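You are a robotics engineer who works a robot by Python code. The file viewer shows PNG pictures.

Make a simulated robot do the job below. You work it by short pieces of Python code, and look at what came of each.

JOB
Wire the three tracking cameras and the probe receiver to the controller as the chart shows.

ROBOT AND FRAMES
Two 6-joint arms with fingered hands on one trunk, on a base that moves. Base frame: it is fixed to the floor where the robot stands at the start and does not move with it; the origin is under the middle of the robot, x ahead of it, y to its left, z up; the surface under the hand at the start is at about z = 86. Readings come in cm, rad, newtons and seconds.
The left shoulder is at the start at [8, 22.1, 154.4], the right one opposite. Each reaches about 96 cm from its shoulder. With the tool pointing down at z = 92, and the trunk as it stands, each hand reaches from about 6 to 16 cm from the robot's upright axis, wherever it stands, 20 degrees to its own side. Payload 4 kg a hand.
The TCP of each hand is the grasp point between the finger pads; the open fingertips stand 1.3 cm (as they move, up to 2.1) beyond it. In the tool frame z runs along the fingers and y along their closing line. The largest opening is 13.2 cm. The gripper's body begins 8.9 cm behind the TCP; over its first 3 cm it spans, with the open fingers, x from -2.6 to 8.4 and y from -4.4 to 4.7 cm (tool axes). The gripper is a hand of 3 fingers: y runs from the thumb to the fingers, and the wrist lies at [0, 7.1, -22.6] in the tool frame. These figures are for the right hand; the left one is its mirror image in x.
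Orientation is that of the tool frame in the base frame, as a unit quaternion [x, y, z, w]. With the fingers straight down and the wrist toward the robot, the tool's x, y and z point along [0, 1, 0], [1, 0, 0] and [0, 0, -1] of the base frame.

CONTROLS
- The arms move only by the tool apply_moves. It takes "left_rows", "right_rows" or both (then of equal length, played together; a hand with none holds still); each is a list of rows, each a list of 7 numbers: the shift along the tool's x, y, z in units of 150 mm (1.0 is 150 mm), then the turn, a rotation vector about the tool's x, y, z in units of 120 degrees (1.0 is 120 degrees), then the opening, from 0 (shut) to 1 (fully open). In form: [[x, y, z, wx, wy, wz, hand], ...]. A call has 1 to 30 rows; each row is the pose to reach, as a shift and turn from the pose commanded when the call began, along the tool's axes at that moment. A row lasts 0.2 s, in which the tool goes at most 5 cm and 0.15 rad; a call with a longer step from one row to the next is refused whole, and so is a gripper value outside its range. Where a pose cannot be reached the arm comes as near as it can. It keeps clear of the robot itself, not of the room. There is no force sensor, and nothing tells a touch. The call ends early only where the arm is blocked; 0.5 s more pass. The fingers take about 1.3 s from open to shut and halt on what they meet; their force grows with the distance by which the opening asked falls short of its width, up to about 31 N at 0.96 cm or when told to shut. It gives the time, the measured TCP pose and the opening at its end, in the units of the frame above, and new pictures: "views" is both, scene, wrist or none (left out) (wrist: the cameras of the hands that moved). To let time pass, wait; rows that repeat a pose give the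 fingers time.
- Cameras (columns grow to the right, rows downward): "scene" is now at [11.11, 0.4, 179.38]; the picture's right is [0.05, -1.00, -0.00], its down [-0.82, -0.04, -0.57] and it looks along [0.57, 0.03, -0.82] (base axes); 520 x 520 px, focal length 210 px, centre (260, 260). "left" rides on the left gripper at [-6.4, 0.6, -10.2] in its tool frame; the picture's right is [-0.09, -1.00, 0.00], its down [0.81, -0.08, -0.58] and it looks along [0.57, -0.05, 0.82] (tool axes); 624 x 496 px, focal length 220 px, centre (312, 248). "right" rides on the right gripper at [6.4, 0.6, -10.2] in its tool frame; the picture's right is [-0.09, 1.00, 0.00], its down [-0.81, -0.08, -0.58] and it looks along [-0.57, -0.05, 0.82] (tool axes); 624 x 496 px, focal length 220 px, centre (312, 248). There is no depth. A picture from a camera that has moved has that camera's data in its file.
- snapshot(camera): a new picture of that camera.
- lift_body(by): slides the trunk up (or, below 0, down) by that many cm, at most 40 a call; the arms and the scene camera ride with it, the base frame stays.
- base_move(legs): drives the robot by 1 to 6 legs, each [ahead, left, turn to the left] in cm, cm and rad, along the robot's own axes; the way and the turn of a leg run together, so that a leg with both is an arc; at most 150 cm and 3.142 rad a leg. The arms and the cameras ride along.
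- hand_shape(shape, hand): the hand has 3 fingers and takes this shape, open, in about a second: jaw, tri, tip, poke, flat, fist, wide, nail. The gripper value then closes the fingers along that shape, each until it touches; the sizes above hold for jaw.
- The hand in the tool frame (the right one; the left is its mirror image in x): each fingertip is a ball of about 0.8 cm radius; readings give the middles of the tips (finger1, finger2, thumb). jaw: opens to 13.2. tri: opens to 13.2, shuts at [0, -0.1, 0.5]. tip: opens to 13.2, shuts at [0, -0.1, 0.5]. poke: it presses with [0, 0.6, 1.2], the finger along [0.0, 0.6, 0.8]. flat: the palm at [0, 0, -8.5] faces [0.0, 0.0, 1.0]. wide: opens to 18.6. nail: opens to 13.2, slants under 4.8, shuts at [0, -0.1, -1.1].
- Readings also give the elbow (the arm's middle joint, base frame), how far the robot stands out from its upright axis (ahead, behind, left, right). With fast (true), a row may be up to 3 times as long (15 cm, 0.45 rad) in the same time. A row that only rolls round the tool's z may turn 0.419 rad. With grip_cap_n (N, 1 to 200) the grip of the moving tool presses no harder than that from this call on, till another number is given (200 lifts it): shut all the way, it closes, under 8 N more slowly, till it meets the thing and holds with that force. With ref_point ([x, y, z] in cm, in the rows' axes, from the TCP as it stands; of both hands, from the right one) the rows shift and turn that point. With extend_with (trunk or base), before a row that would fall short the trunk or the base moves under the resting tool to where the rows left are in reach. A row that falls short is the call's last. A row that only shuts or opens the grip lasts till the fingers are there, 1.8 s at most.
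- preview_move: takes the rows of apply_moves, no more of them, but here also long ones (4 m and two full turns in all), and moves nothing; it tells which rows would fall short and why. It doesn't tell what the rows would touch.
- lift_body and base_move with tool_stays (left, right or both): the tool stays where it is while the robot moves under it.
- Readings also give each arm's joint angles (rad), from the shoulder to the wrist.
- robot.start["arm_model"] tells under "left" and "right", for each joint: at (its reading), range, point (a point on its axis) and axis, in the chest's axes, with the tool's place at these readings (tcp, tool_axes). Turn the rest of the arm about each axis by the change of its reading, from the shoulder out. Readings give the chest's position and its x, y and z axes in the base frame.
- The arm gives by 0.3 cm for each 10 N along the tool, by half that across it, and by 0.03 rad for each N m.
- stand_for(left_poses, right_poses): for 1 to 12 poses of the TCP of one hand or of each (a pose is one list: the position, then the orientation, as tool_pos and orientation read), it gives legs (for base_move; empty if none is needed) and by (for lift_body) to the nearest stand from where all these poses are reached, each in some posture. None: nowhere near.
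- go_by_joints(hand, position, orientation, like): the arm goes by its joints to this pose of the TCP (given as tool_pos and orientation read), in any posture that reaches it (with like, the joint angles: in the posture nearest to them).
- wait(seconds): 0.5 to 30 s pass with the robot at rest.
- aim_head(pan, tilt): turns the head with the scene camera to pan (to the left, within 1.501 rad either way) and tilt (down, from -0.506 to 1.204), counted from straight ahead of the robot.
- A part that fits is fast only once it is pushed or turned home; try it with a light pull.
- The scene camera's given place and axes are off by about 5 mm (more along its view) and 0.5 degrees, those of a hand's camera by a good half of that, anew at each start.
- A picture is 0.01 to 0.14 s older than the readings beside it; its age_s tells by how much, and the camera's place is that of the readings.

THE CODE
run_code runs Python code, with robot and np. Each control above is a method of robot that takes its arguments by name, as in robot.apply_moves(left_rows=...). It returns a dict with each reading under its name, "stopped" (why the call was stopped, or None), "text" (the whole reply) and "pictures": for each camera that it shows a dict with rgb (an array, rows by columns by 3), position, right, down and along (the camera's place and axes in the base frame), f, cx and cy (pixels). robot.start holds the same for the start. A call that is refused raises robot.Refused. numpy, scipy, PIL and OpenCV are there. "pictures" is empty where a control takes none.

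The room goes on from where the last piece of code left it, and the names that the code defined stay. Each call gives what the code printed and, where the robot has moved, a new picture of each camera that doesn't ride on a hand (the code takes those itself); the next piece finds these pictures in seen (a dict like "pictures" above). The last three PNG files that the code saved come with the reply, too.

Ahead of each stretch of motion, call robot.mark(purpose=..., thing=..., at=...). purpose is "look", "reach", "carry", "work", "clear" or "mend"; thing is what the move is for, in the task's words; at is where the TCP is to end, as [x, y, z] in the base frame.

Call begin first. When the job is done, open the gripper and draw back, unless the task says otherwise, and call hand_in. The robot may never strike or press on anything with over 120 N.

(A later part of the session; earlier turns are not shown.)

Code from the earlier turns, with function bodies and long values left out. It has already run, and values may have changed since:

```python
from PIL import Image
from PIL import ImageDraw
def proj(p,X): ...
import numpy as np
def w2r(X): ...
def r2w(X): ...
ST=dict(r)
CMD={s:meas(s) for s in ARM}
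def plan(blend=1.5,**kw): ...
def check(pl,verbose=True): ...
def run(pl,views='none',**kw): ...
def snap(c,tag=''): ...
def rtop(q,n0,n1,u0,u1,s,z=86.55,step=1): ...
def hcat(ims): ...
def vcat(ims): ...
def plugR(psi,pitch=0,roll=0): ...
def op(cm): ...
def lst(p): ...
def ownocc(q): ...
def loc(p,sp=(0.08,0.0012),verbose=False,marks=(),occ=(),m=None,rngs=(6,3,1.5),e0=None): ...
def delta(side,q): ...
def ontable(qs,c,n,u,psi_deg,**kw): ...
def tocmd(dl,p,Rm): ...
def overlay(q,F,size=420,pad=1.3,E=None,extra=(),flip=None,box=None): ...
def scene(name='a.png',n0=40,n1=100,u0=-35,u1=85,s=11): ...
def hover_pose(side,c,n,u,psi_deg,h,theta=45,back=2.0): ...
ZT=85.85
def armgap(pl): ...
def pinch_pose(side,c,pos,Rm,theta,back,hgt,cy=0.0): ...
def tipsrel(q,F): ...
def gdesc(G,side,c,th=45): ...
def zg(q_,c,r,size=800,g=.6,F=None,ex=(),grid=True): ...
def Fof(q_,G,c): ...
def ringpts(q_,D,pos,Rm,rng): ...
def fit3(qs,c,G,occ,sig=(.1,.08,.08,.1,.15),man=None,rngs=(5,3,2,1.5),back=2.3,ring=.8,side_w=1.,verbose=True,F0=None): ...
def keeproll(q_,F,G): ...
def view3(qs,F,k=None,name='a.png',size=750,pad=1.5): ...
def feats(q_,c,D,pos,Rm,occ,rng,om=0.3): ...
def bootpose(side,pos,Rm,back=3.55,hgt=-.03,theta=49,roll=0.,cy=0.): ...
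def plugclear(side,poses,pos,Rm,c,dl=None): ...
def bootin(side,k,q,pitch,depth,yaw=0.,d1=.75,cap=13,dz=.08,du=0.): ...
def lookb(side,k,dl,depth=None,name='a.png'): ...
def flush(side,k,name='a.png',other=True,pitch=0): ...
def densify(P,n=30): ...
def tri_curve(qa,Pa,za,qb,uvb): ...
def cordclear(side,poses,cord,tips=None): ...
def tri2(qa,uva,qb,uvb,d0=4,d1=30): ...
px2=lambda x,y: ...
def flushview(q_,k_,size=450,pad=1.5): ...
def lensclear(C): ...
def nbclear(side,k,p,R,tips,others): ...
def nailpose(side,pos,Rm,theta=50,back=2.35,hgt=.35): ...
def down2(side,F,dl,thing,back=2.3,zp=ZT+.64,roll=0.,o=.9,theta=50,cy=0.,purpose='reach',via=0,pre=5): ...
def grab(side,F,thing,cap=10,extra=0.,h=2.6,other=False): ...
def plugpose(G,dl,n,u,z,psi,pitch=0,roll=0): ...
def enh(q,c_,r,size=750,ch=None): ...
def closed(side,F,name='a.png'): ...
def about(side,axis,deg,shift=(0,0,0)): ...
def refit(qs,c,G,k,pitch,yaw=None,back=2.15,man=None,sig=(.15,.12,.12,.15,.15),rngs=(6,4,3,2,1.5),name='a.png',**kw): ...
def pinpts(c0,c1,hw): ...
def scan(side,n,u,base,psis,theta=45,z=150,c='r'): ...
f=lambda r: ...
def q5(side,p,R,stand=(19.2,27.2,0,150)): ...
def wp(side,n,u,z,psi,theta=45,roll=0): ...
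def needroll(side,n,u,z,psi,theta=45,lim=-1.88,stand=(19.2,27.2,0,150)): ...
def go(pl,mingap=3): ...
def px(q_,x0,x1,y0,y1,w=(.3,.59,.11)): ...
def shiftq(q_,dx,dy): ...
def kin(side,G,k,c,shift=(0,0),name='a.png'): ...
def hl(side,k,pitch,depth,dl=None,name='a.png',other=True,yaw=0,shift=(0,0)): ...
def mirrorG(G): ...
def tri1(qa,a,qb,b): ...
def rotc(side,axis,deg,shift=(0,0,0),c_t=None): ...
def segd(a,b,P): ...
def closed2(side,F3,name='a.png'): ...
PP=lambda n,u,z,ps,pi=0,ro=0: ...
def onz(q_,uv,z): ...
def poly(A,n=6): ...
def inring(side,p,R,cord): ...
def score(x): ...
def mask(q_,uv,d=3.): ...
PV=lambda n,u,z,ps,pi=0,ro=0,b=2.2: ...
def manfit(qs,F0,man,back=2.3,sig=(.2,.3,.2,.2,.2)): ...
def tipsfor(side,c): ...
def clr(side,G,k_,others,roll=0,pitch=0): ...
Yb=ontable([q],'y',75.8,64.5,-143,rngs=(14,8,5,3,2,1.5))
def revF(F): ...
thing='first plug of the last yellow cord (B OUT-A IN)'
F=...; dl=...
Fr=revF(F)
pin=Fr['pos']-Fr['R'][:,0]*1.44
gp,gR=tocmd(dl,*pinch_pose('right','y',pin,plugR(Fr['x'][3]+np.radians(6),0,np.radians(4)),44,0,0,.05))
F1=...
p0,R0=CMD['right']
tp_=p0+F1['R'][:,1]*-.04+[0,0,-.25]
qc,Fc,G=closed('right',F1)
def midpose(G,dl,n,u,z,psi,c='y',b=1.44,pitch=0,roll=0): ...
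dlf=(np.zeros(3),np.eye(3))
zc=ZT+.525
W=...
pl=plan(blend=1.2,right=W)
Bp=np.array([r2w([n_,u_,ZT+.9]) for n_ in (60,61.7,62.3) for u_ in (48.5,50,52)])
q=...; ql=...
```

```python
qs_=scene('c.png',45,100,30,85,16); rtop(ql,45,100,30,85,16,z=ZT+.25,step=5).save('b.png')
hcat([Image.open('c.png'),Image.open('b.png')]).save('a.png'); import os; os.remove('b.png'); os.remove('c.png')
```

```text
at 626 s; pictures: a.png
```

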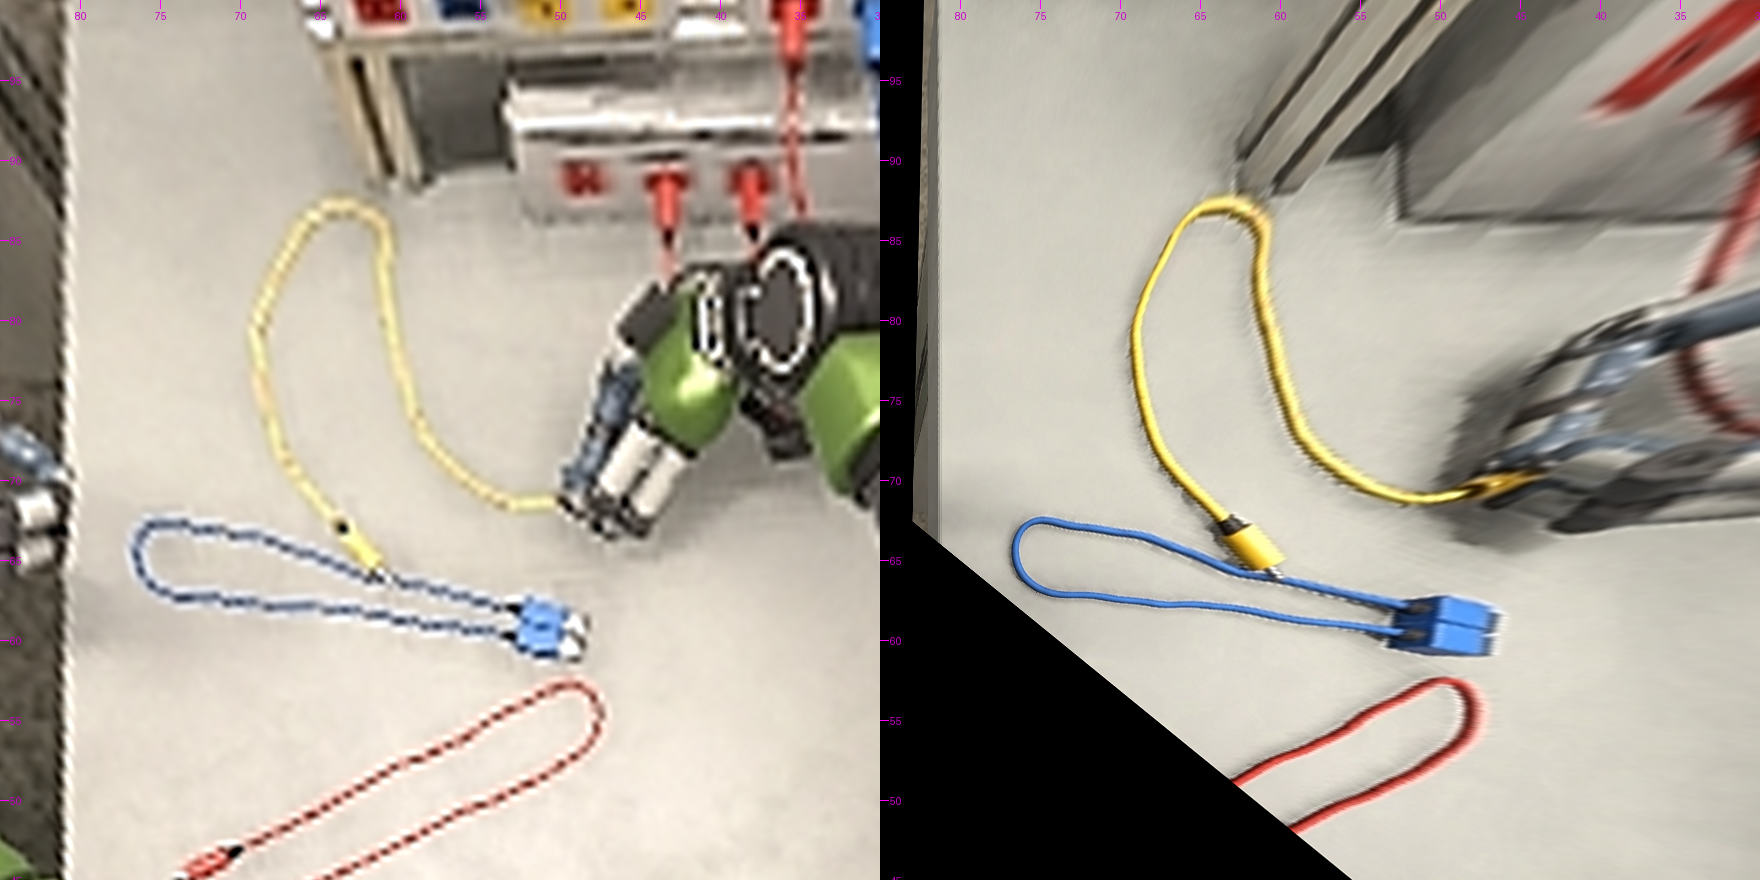

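```python
dl=delta('right',q)
W=[(*midpose(G,dl,69.0,44.8,zc+.4,-76),0.,.6),(*midpose(G,dl,69.0,44.5,zc+.08,-77),0.,.25)]
pl=plan(blend=.8,right=W); print(check(pl),armgap(pl))
robot.mark(purpose='carry',thing=thing+': draw it out and turn it',at=lst(W[-1][0]))
if check(pl,False):
    pl['right']+= [(W[-1][0],W[-1][1],op(1.0)),(W[-1][0]+[0,0,.15],W[-1][1],op(1.8))]
    run(pl)
    q=loc(snap('right'),sp=(.15,.002)); ql=loc(snap('left'),sp=(.15,.002))
    F=ontable([q,ql],'y',69,44.5,-85,rngs=(10,6,4,3,2,1.5)); view3([q,ql],F,pad=2.6,size=600); print(tipsrel(q,F).round(2).tolist())
    rtop(ql,55,95,30,80,16,z=ZT+.25,step=5).save('b.png')
```

```text
right rows 3 min margin [1.54 1.3  1.24 2.4  1.05 0.4 ] max step 0.04 end q [-0.29  0.15  0.    1.33  0.45 -0.94 -2.6 ]
True 26.2
right t 628.1 rig [68.74 45.48 86.72] err [-0.13 -0.22 -0.09] rot [-0.23 -0.02 -0.2 ] open 1.99
y mid [68.83 44.62 86.38] ypr [-107.5    0.2   -0. ] sd [0.01 0.03 0.01] [0.3 0.2 0.1] n [101, 29] rms 0.22 bias [-0.43 -0.09] bw 0.74
[[-0.43, -1.46, 0.89], [-2.24, -1.41, 2.45], [-2.18, 1.83, 0.35]]
at 628 s; pictures: scene, a.png, b.png
```

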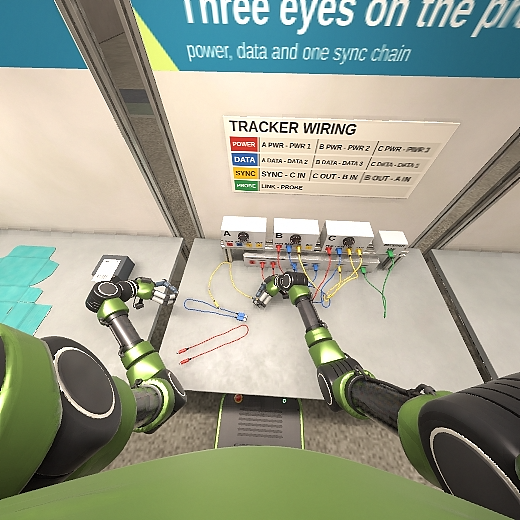

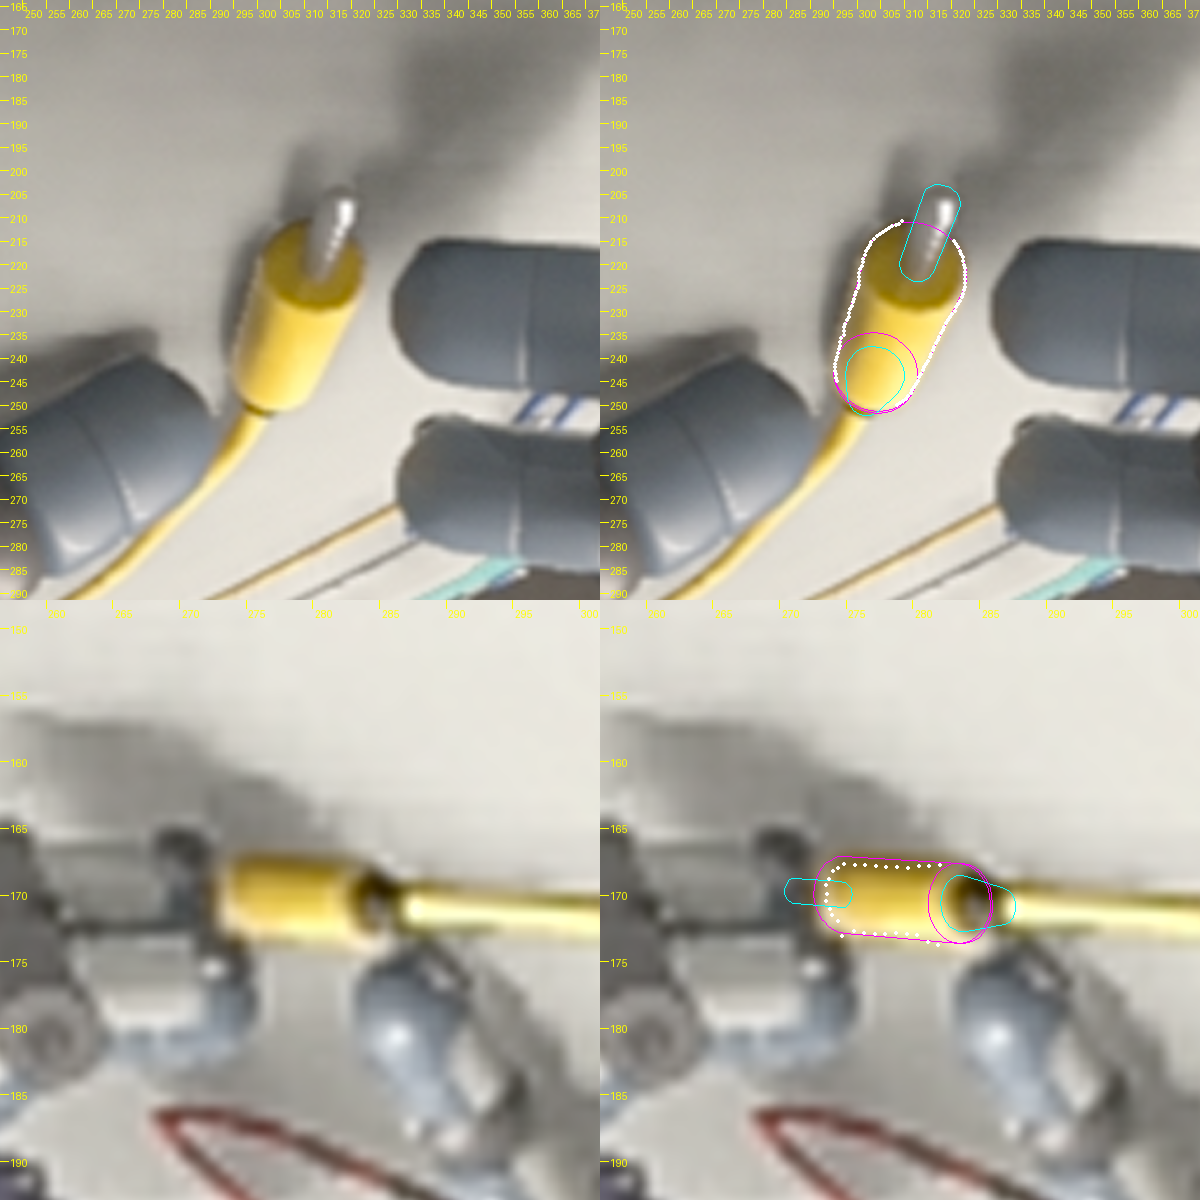

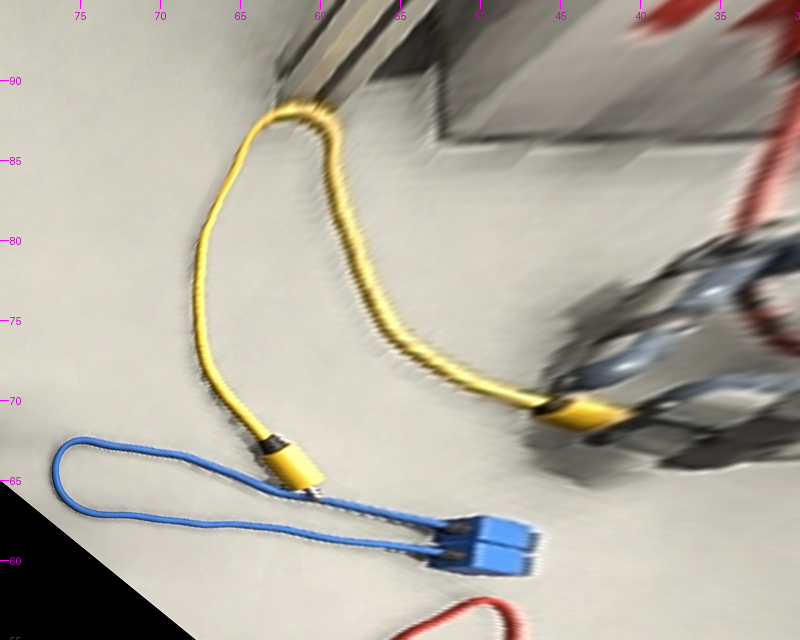

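```python
p0,R0=CMD['right']
ro1=(p0+r2w([-.3,0,2.5]),R0,op(1.8),.5); ro2=(*wp('right',63,37,96,80,55),op(1.8),.9); ro3=(*wp('right',60.5,31,95,48,60),op(1.8),.9)
for pre in (0,-3,-6):
    hp,hR=hover_pose('left','y',68.83,44.62,-107.5+pre,2.3,theta=44,back=2.3)
    pl=plan(blend=2,right=[ro1,ro2,ro3],left=[(*wp('left',67,62,96,-95,48),op(1.4),.5),(hp+[0,0,1.5],hR,op(1.4),.8),(hp,hR,op(1.4),.4)])
    print(pre,check(pl),armgap(pl))
```

```text
right rows 16 min margin [1.58 0.61 0.5  2.41 1.   0.41] max step 0.19 end q [-0.25 -0.54  0.    2.07 -0.37 -0.7  -1.12]
left rows 16 min margin [1.11 1.12 0.78 2.09 0.54 0.12] max step 0.09 end q [-0.1   0.05  0.    1.51  0.5  -1.02 -2.73]
0 True 11.6
right rows 16 min margin [1.58 0.61 0.5  2.41 1.   0.41] max step 0.19 end q [-0.25 -0.54  0.    2.07 -0.37 -0.7  -1.12]
left rows 16 min margin [1.11 1.12 0.78 2.09 0.54 0.12] max step 0.08 end q [-0.09  0.07  0.    1.49  0.53 -1.05 -2.79]
-3 True 11.7
right rows 16 min margin [1.58 0.61 0.5  2.41 1.   0.41] max step 0.19 end q [-0.25 -0.54  0.    2.07 -0.37 -0.7  -1.12]
left rows 16 min margin [1.11 1.12 0.78 2.09 0.54 0.12] max step 0.08 end q [-0.09  0.09  0.    1.47  0.56 -1.07 -2.84]
-6 True 11.8
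at 628 s; pictures: none, as the robot has not moved
```

```python
robot.mark(purpose='reach',thing=thing,at=lst(hp))
if go(pl):
    q=loc(snap('left','hover'),sp=(.15,.002),verbose=True); dl=delta('left',q); print('true-cmd',w2r(dl[0]).round(2))
    F=ontable([q],'y',68.83,44.62,-107.5,rngs=(14,8,5,3,2,1.5)); print(tipsrel(q,F).round(2).tolist())
    qr=loc(snap('right'),sp=(.15,.002),occ=ownocc(q))
    hcat([Image.fromarray(q['rgb']).resize((880,700)),overlay(q,F,700,pad=2.2,E=F['E'][0])]).save('a.png'); zg(qr,(290,190),130,1000,g=.8).save('b.png')
```

```text
right rows 16 min margin [1.58 0.61 0.5  2.41 1.   0.41] max step 0.19 end q [-0.25 -0.54  0.    2.07 -0.37 -0.7  -1.12]
left rows 16 min margin [1.11 1.12 0.78 2.09 0.54 0.12] max step 0.08 end q [-0.09  0.09  0.    1.47  0.56 -1.07 -2.84]
arm gap 11.8
right t 632.6 rig [61.17 31.46 95.  ] err [-0.17 -0.01 -0.08] rot [ 0.14 -0.3  -0.28] open 1.79
left t 632.6 rig [69.26 44.33 88.83] err [ 0.15 -0.12  0.12] rot [-0.12 -0.    0.2 ] open 1.42
loc left 491 5 pts 118 e [ 0.15 -0.01 -0.06] [-0.05 -0.04 -0.01] sd [0.035 0.019 0.022] bias 0.12 rms 0.11
true-cmd [ 0.29 -0.2  -0.06]
y mid [68.95 44.8  86.37] ypr [-107.5   -0.3    0. ] sd [0.01 0.03 0.01] [0.2 0.2 0.1] n [130] rms 0.27 bias [-0.15  0.  ] bw 0.76
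[[-2.02, -1.3, 2.6], [-0.32, -0.33, 3.92], [-2.06, 2.08, 2.35]]
at 633 s; pictures: scene, a.png, b.png
```

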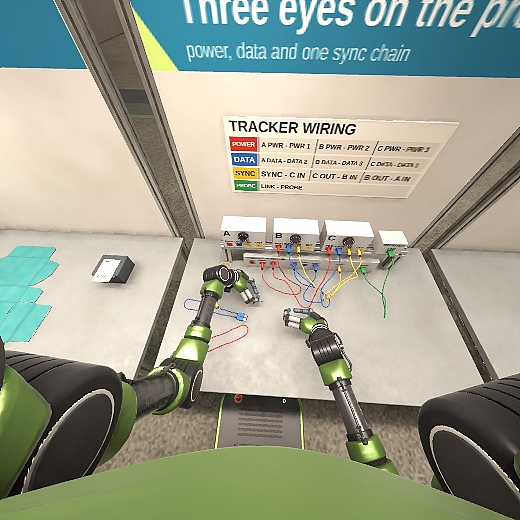

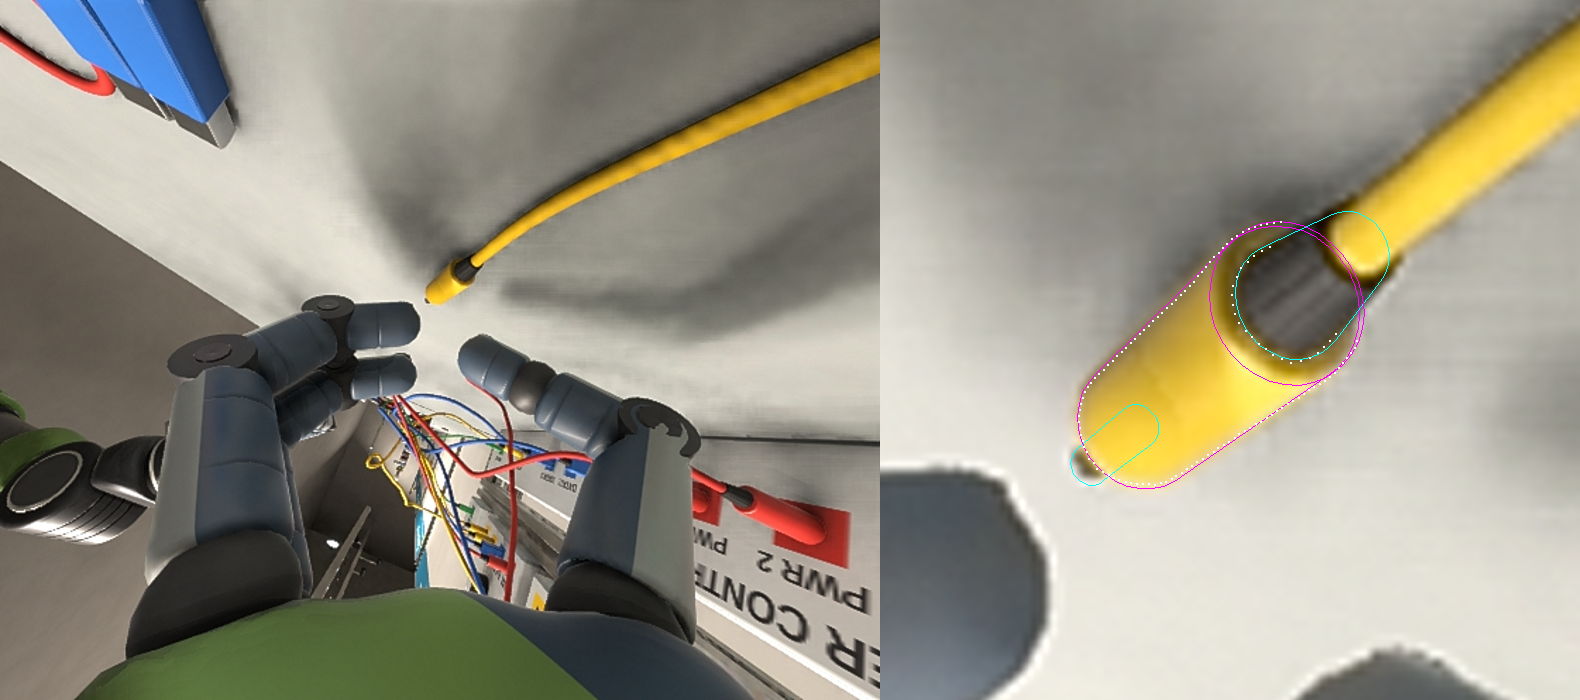

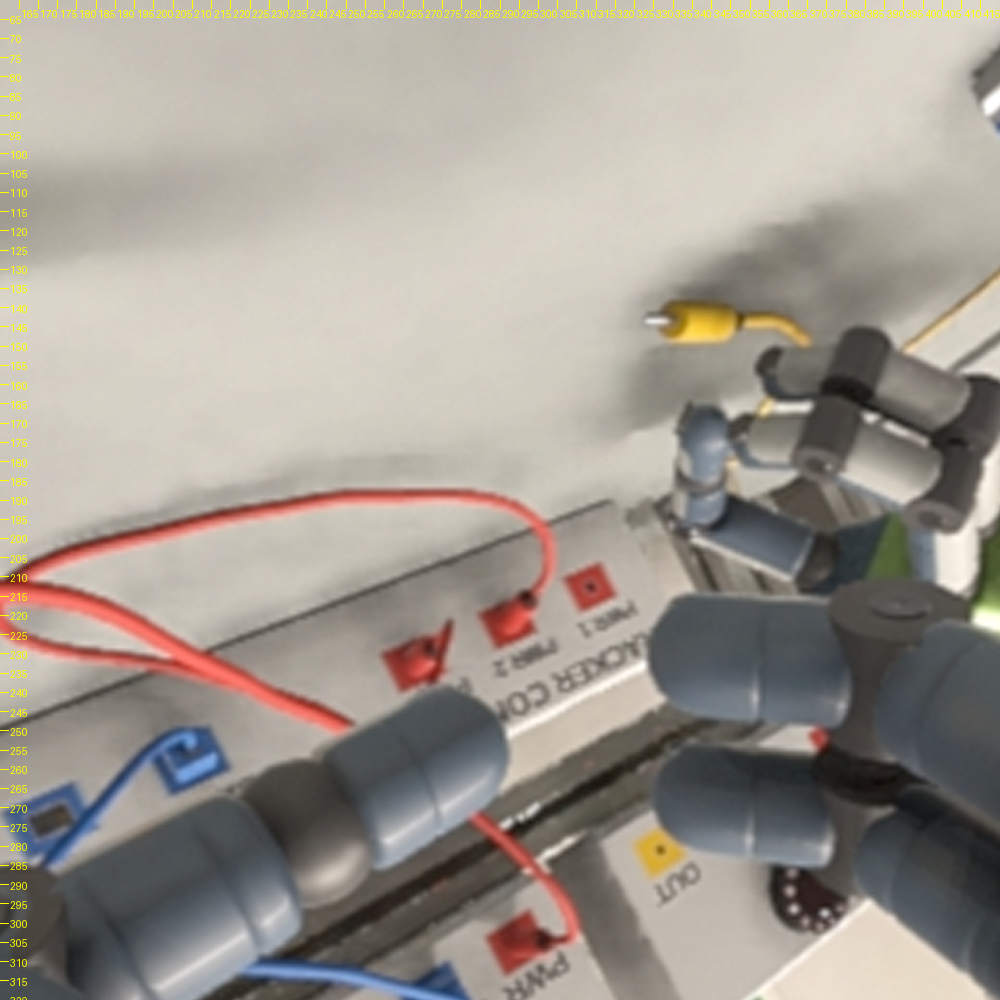

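```python
qs_=loc(snap('scene'),sp=(.1,.001),rngs=(2,1.5)); zg(qs_,(285,280),40,1000,g=.9).save('a.png')
```

```text
at 633 s; pictures: a.png
```

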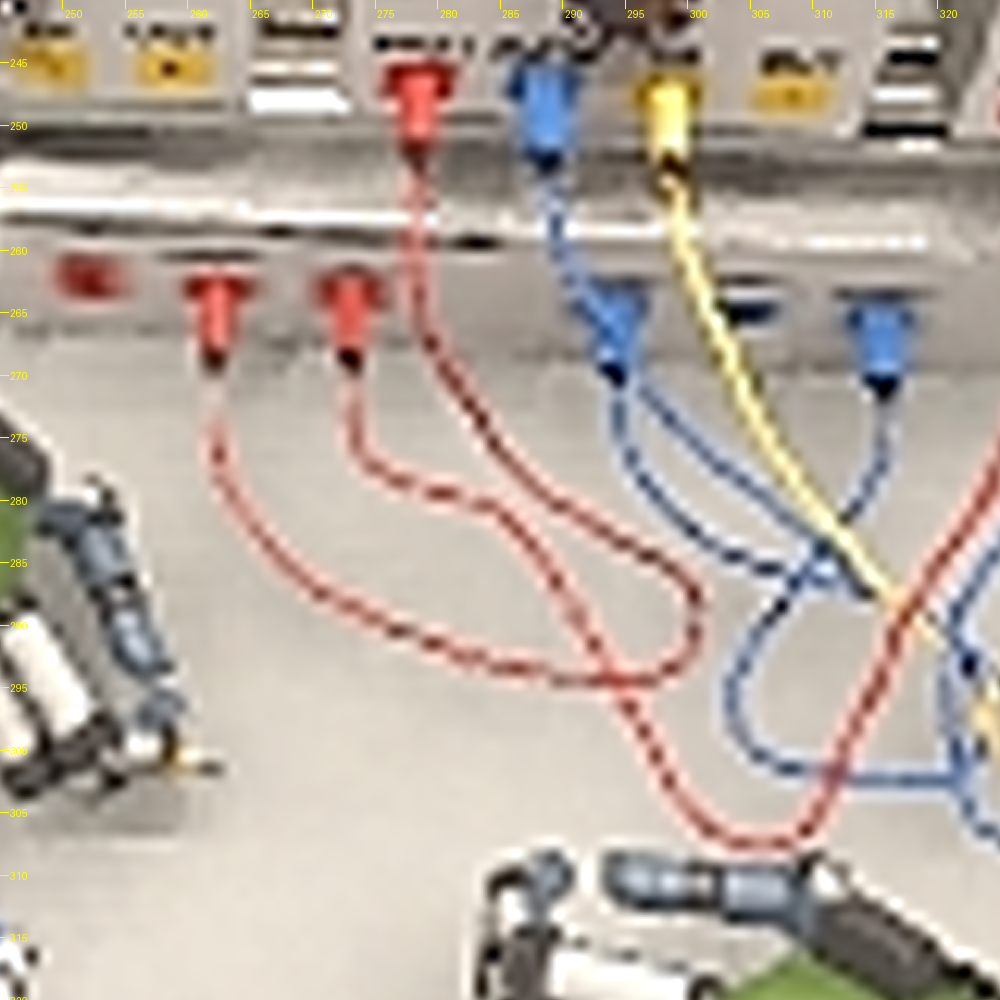

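```python
S2=[(262.2,270),(262.4,276),(263.5,280),(266.5,284),(271,287.8),(277,290.5),(282,292.5),(287,293.7),(292,294.5),(297,294.3),(300,292.3),(300.7,288),(298.5,285.3),(293,282.5),(287,278.5),(282,272),(278.7,265),(278,256)]
ua=[(298,210),(298,201),(294,195),(287,191),(275,189),(262,188.7),(250,189.3),(237,190.7),(225,192.7),(212,195.3),(200,198),(188,201),(176,204.5),(166,210)]
R2a=tri2(qr,ua,qs_,S2[:12],d0=15,d1=45); print(R2a.round(2))
S3=[(273,270),(273.3,275),(274.5,277.5),(280,279.3),(285,280.7),(289,285.5),(293,292.5),(297,300),(301,306),(305,307.5),(309.5,306.3),(313,298),(318,288),(324,277)]
R3a=tri2(qr,[(250,249),(238,244.5),(225,239),(210,231),(195,222),(182,216),(168,213)],qs_,S3[3:10],d0=10,d1=40); print(R3a.round(2))
```

```text
[[72.22 37.6  90.86  0.01]
 [73.46 38.85 89.62  0.02]
 [74.46 39.31 88.5   0.02]
 [74.35 38.62 87.77  0.06]
 [73.93 37.08 87.21  0.05]
 [73.43 35.41 86.87  0.02]
 [72.91 33.91 86.72  0.05]
 [72.71 32.51 86.53  0.05]
 [72.49 31.25 86.45  0.01]
 [72.36 29.98 86.37  0.05]
 [72.35 28.88 86.29  0.05]
 [72.49 27.84 86.18  0.03]
 [72.65 26.81 86.11  0.05]
 [73.4  25.89 86.03  0.03]]
[[73.23 31.05 92.51  0.02]
 [71.04 29.74 91.93  0.02]
 [69.2  28.65 91.37  0.01]
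 [67.86 27.75 90.66  0.03]
 [67.23 27.07 89.86  0.03]
 [66.56 26.47 89.4   0.04]
 [65.71 25.81 89.26  0.02]]
at 633 s; pictures: none, as the robot has not moved
```

```python
q1,F1=down2('left',F,dl,thing,back=2.25,zp=ZT+.7,o=.9,theta=44,pre=-6,roll=-4,cy=.05)
```

```text
left t 633.9 rig [69.17 44.78 86.58] err [ 0.29 -0.04  0.2 ] rot [ 0.05 -0.41  0.03] open 0.95
y mid [68.98 44.83 86.37] ypr [-108.3   -0.3   -0. ] sd [0.01 0.05 0.01] [0.4 0.2 0.1] n [85] rms 0.17 bias [0.05 0.  ] bw 0.74
tips [[-1.21, 1.29, -1.08], [1.18, 1.34, -1.02], [0.0, -1.31, -1.26]] rel plug [[-2.32, -1.28, 0.43], [-0.68, -0.21, 1.81], [-2.35, 1.63, 0.22]] true-cmd [ 0.47 -0.18  0.07] was [ 0.29 -0.2  -0.06]
at 634 s; pictures: scene, a.png
```

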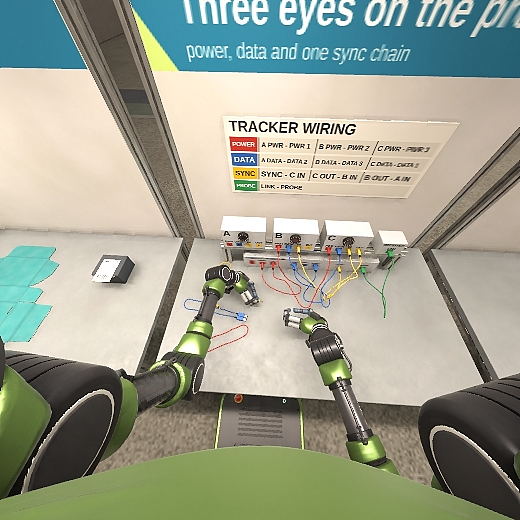

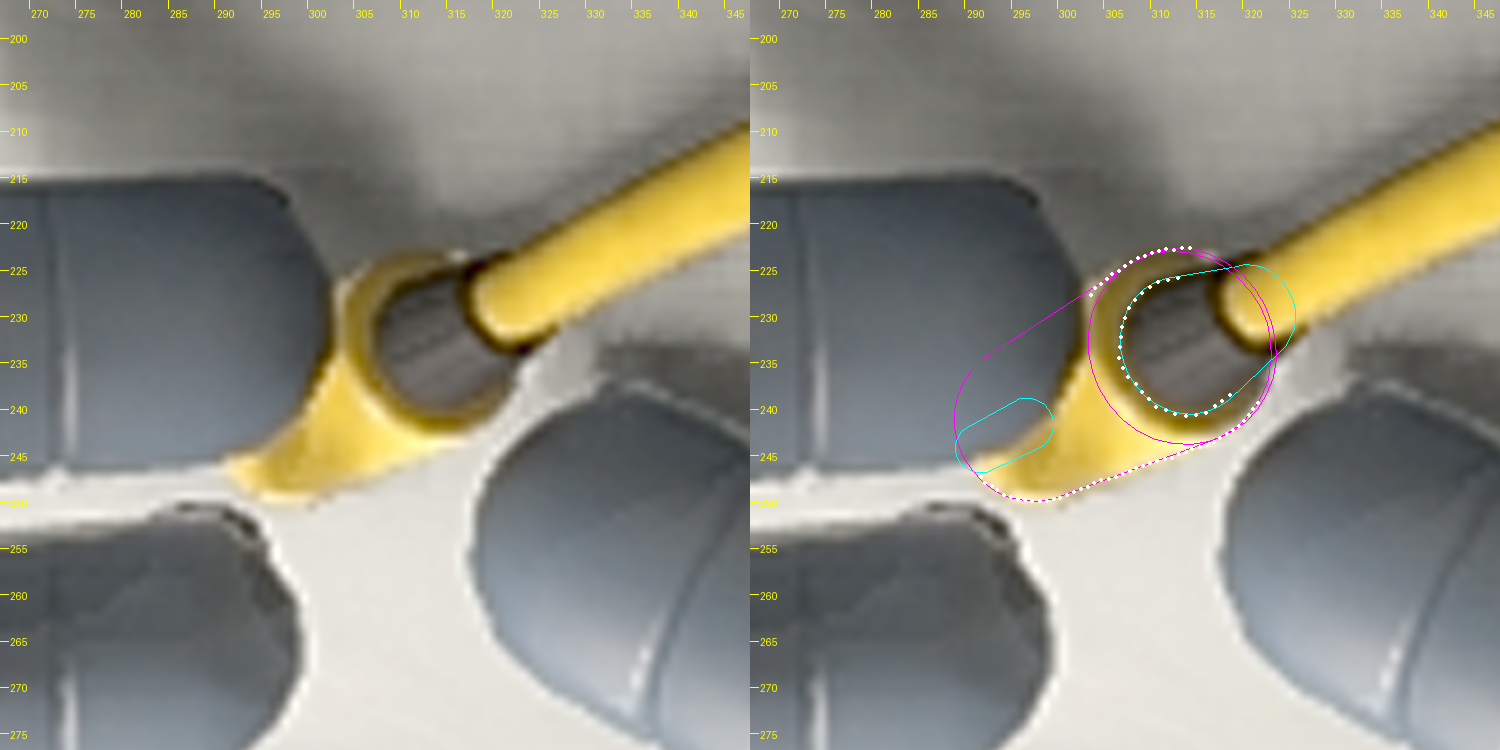

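```python
p0,R0=CMD['left']; tp_=p0+F1['R']@np.array([.06,-.12,0])+[0,0,-.22]
robot.mark(purpose='reach',thing=thing,at=lst(tp_))
run({'left':[(tp_,R0,op(.9)),(tp_,R0,0.)]},grip_cap_n=5)
qc,Fc,G=closed('left',F1); print(w2r(Fc['pos']-Fc['R'][:,0]*2.25).round(2))
```

```text
left t 634.8 rig [69.1  44.75 86.37] err [ 0.35 -0.05  0.21] rot [ 0.2  -0.38 -0.  ] open 0.37
y mid [68.95 44.82 86.39] ypr [-105.9   -0.4   -0. ] sd [0.01 0.07 0.02] [0.4 0.4 0.1] n [58] rms 0.28 bias [-0.03  0.  ] bw 0.73
closed [[-1.2, 1.14, -1.08], [1.23, 0.79, -1.18], [-0.04, -0.84, -1.29]] [[-2.35, -1.2, 0.28], [-0.86, 0.19, 1.64], [-2.16, 1.13, 0.28]] [ 2.24  0.19 -0.13] yaw,pitch,roll [7.9 1.4 3.6] true-cmd [ 0.46 -0.19  0.21]
[69.17 45.6  86.4 ]
at 635 s; pictures: scene, a.png
```

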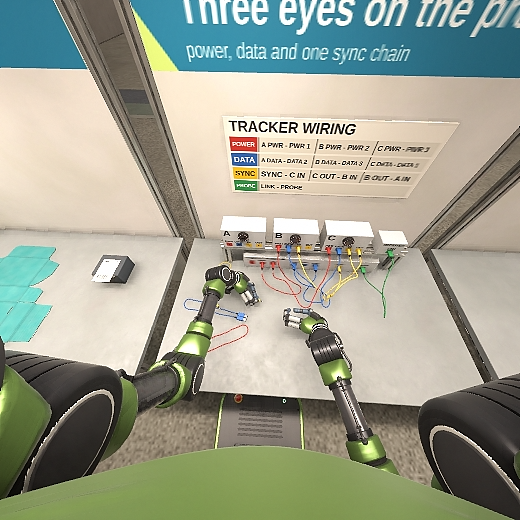

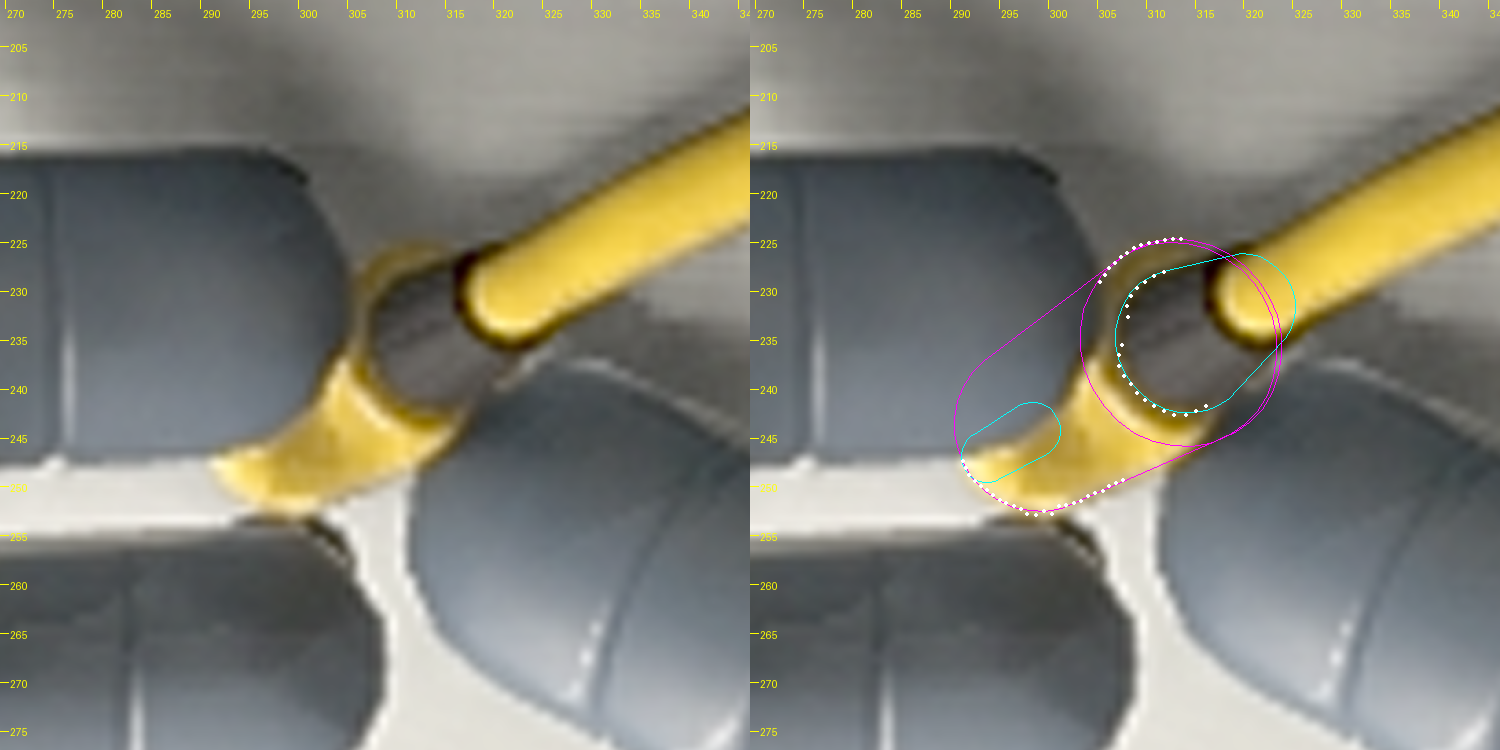

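```python
dlf=(r2w([.35,-.19,0]),delta('left',qc)[1])
W=[(*midpose(G,dlf,69.2,45.4,zc+1.0,-105,b=2.25),0.,.25),(*midpose(G,dlf,70.6,40.6,88.6,-86,b=2.25),0.,.8),(*midpose(G,dlf,73.6,36.1,88.3,-68,b=2.25),0.,.7)]
pl=plan(blend=1.,left=W); print(check(pl),armgap(pl))
robot.mark(purpose='carry',thing=thing+': rest it on the cord for a deeper grip',at=lst(W[-1][0]))
if check(pl,False) and armgap(pl)>3:
    run(pl,grip_cap_n=8)
    q=loc(snap('left'),sp=(.15,.002)); qr=loc(snap('right'),sp=(.15,.002),occ=ownocc(q)); oc=ownocc(q)
    F2=fit3([q,qr],'y',G,[oc,oc+ownocc(qr)],back=2.25,sig=(.12,.15,.1,.12,.15)); G2=keeproll(q,F2,G); print(*gdesc(G2,'left','y'),tipsrel(q,F2).round(2).tolist(),ST['left_fingertips'])
    print('pivot',w2r(F2['pos']-F2['R'][:,0]*2.25).round(2),np.degrees(F2['x'][3:]).round(1))
    c_=proj(qr,F2['pos'][None])[0]
    hcat([zg(q,(312,215),90,800,F=F2),zg(qr,c_+[8,0],45,800,F=F2)]).save('a.png')
```

```text
left rows 9 min margin [1.47 1.21 1.06 2.33 0.93 0.17] max step 0.19 end q [-0.4   0.09  0.    1.45 -0.1  -0.9  -1.68]
True 6.3
left t 637.3 rig [74.03 35.35 88.18] err [ 0.14 -0.19 -0.1 ] rot [ 0.28 -0.5   0.09] open 0.03
pivot shift [ 0.08 -0.13 -0.2 ] yaw,pitch [-65.4   4.4] tip sd [0.013 0.026 0.016] n [65, 45] rms 0.34
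front face from pinch [ 2.36  0.34 -0.15] yaw,pitch,roll [10.4  5.9  3.5] [[-2.49, -1.23, 0.36], [-0.88, 0.37, 1.77], [-2.16, 1.04, 0.45]] [[-1.25, 1.12, -0.96], [1.34, 0.56, -1.25], [-0.04, -0.77, -1.22]]
pivot [73.59 36.02 87.96] [-65.4   4.4   0. ]
at 637 s; pictures: scene, a.png
```

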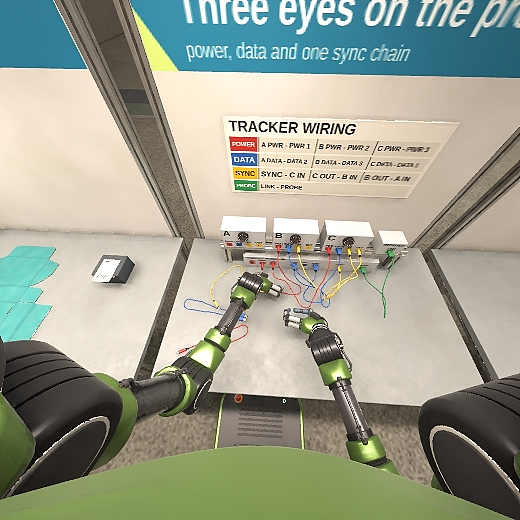

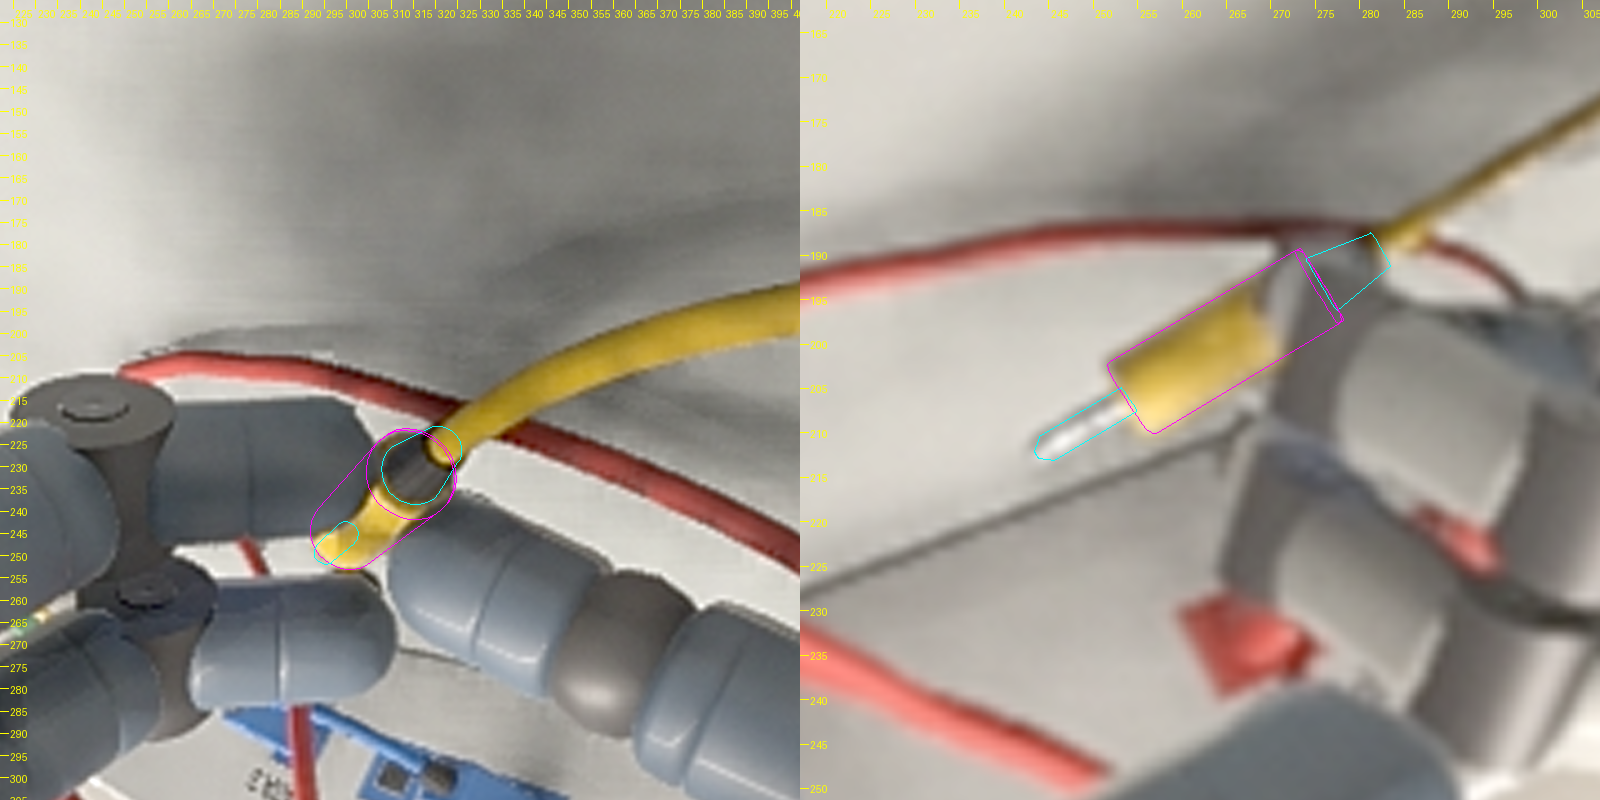

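```python
ua=[(262,207),(275,207.3),(290,209.5),(300,212),(310,214.7),(318,217),(340,223.5),(355,228.7),(375,237.5)]
ub=[(217,193.5),(225,191.8),(235,189.7),(245,188),(255,187.1),(265,186.9),(275,187),(283,187.8),(289,189.3),(294,191.5),(298,195)]
print(tri2(q,ua,qr,ub).round(2))
```

```text
[[70.56 36.11 88.41  0.06]
 [71.2  35.81 87.92  0.04]
 [72.08 35.48 87.37  0.02]
 [72.52 35.76 87.24  0.04]
 [72.89 36.15 87.17  0.02]
 [73.19 36.47 87.13  0.01]
 [73.98 37.32 87.03  0.05]
 [74.46 37.96 87.04  0.04]
 [74.94 38.91 87.23  0.07]]
at 637 s; pictures: none, as the robot has not moved
```

```python
for h in (86.3,86.5,86.7,86.9,87.1):
    print(h,[w2r(onz(q,u_,h))[:2].round(2).tolist() for u_ in ua[1:8]])
    print('   r',[w2r(onz(qr,u_,h))[:2].round(2).tolist() for u_ in ub[2:9]])
print('old strand in q',proj(q,np.array([r2w(a[:3]) for a in R2a[3:11]])).round(1).tolist())
qs_=loc(snap('scene'),sp=(.1,.001),rngs=(2,1.5)); im=zg(qs_,(280,290),25,900,g=.9); d=ImageDraw.Draw(im)
for v in (np.array(S2)-[280,290])*900/50+450: d.ellipse((v[0]-3,v[1]-3,v[0]+3,v[1]+3),fill=(0,255,0))
im.save('a.png')
```

```text
86.3 [[72.77, 31.76], [73.2, 33.07], [73.56, 33.76], [73.92, 34.39], [74.22, 34.87], [74.99, 36.08], [75.56, 36.8]]
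   r [[72.91, 32.41], [73.27, 33.59], [73.89, 34.91], [74.81, 36.43], [75.94, 38.17], [77.26, 39.86], [78.77, 41.44]]
86.5 [[72.57, 32.26], [72.99, 33.52], [73.34, 34.19], [73.69, 34.8], [73.97, 35.25], [74.71, 36.42], [75.26, 37.11]]
   r [[72.39, 32.25], [72.75, 33.4], [73.36, 34.7], [74.25, 36.18], [75.36, 37.88], [76.65, 39.53], [78.13, 41.07]]
86.7 [[72.38, 32.76], [72.78, 33.97], [73.12, 34.61], [73.45, 35.2], [73.72, 35.64], [74.44, 36.76], [74.97, 37.43]]
   r [[71.88, 32.09], [72.22, 33.22], [72.82, 34.48], [73.69, 35.93], [74.78, 37.59], [76.03, 39.2], [77.48, 40.71]]
86.9 [[72.19, 33.26], [72.57, 34.43], [72.89, 35.04], [73.22, 35.6], [73.47, 36.02], [74.16, 37.1], [74.67, 37.74]]
   r [[71.36, 31.94], [71.7, 33.03], [72.28, 34.27], [73.13, 35.68], [74.19, 37.3], [75.42, 38.87], [76.83, 40.34]]
87.1 [[71.99, 33.76], [72.36, 34.88], [72.67, 35.46], [72.98, 36.0], [73.23, 36.4], [73.89, 37.44], [74.37, 38.05]]
   r [[70.85, 31.78], [71.18, 32.85], [71.75, 34.05], [72.58, 35.43], [73.61, 37.02], [74.8, 38.54], [76.18, 39.98]]
old strand in q [[359.0, 240.7], [334.6, 226.0], [310.8, 216.8], [290.8, 211.2], [278.2, 208.6], [267.3, 207.3], [258.6, 207.0], [253.0, 207.4]]
at 637 s; pictures: a.png
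```

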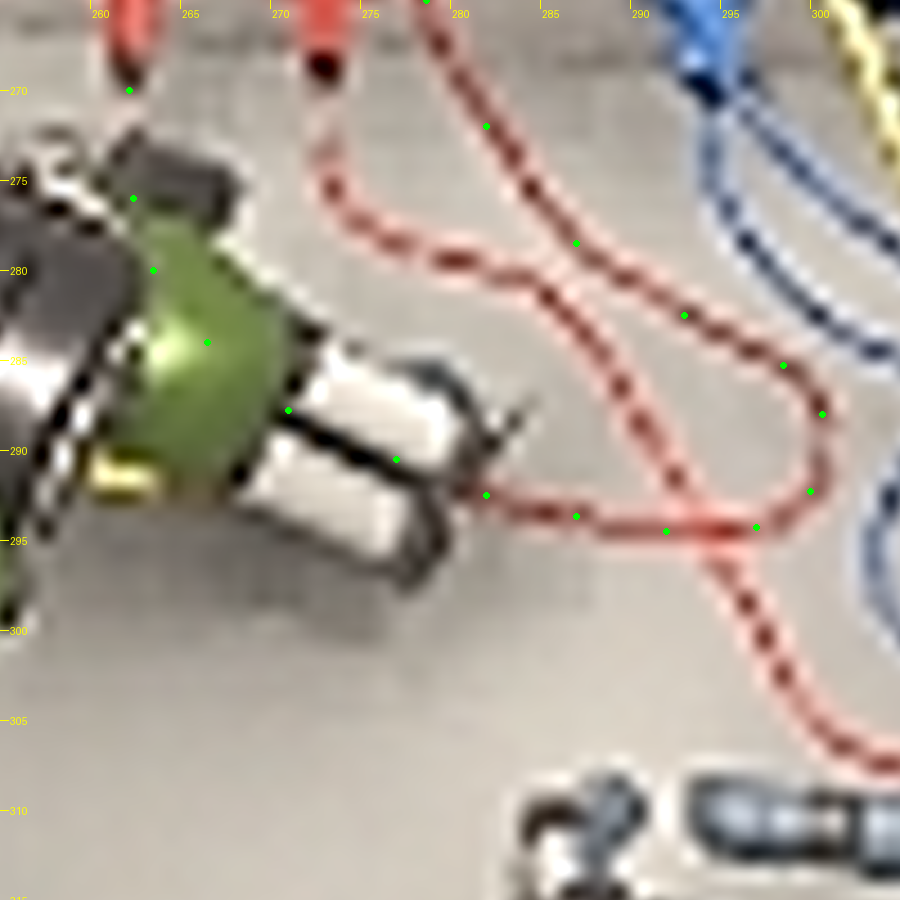

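```python
p0,R0=CMD['left']; tp_=p0+r2w([.28,-.42,-1.14])
robot.mark(purpose='carry',thing=thing+': rest it on the cord for a deeper grip',at=lst(tp_))
run(plan(blend=.5,left=[(tp_,R0,0.,.22)]))
q=loc(snap('left'),sp=(.15,.002)); qr=loc(snap('right'),sp=(.15,.002),occ=ownocc(q)); oc=ownocc(q)
F3=fit3([q,qr],'y',G2,[oc,oc+ownocc(qr)],back=2.25,sig=(.1,.1,.1,.12,.15)); G3=keeproll(q,F3,G2); print(*gdesc(G3,'left','y'),tipsrel(q,F3).round(2).tolist(),ST['left_fingertips'])
print('pivot',w2r(F3['pos']-F3['R'][:,0]*2.25).round(2),np.degrees(F3['x'][3:]).round(1), 'true-cmd',w2r(delta('left',q)[0]).round(2))
c_=proj(qr,F3['pos'][None])[0]+[8,0]
vcat([hcat([zg(q,(312,225),60,700),zg(q,(312,225),60,700,F=F3)]),hcat([zg(qr,c_,30,700),zg(qr,c_,30,700,F=F3)])]).save('a.png')
```

```text
left t 638.2 rig [74.3  34.91 87.04] err [ 0.13 -0.2  -0.1 ] rot [ 0.31 -0.46 -0.09] open 0.03
pivot shift [-0.01 -0.02 -0.01] yaw,pitch [-65.7   3.3] tip sd [0.013 0.025 0.014] n [61, 46] rms 0.37
front face from pinch [ 2.38  0.32 -0.2 ] yaw,pitch,roll [10.1  5.   3.5] [[-2.5, -1.21, 0.38], [-0.92, 0.39, 1.81], [-2.18, 1.05, 0.47]] [[-1.25, 1.12, -0.96], [1.34, 0.56, -1.25], [-0.04, -0.77, -1.22]]
pivot [73.82 35.58 86.81] [-65.7   3.3  -0. ] true-cmd [ 0.22 -0.15 -0.14]
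at 638 s; pictures: scene, a.png
```

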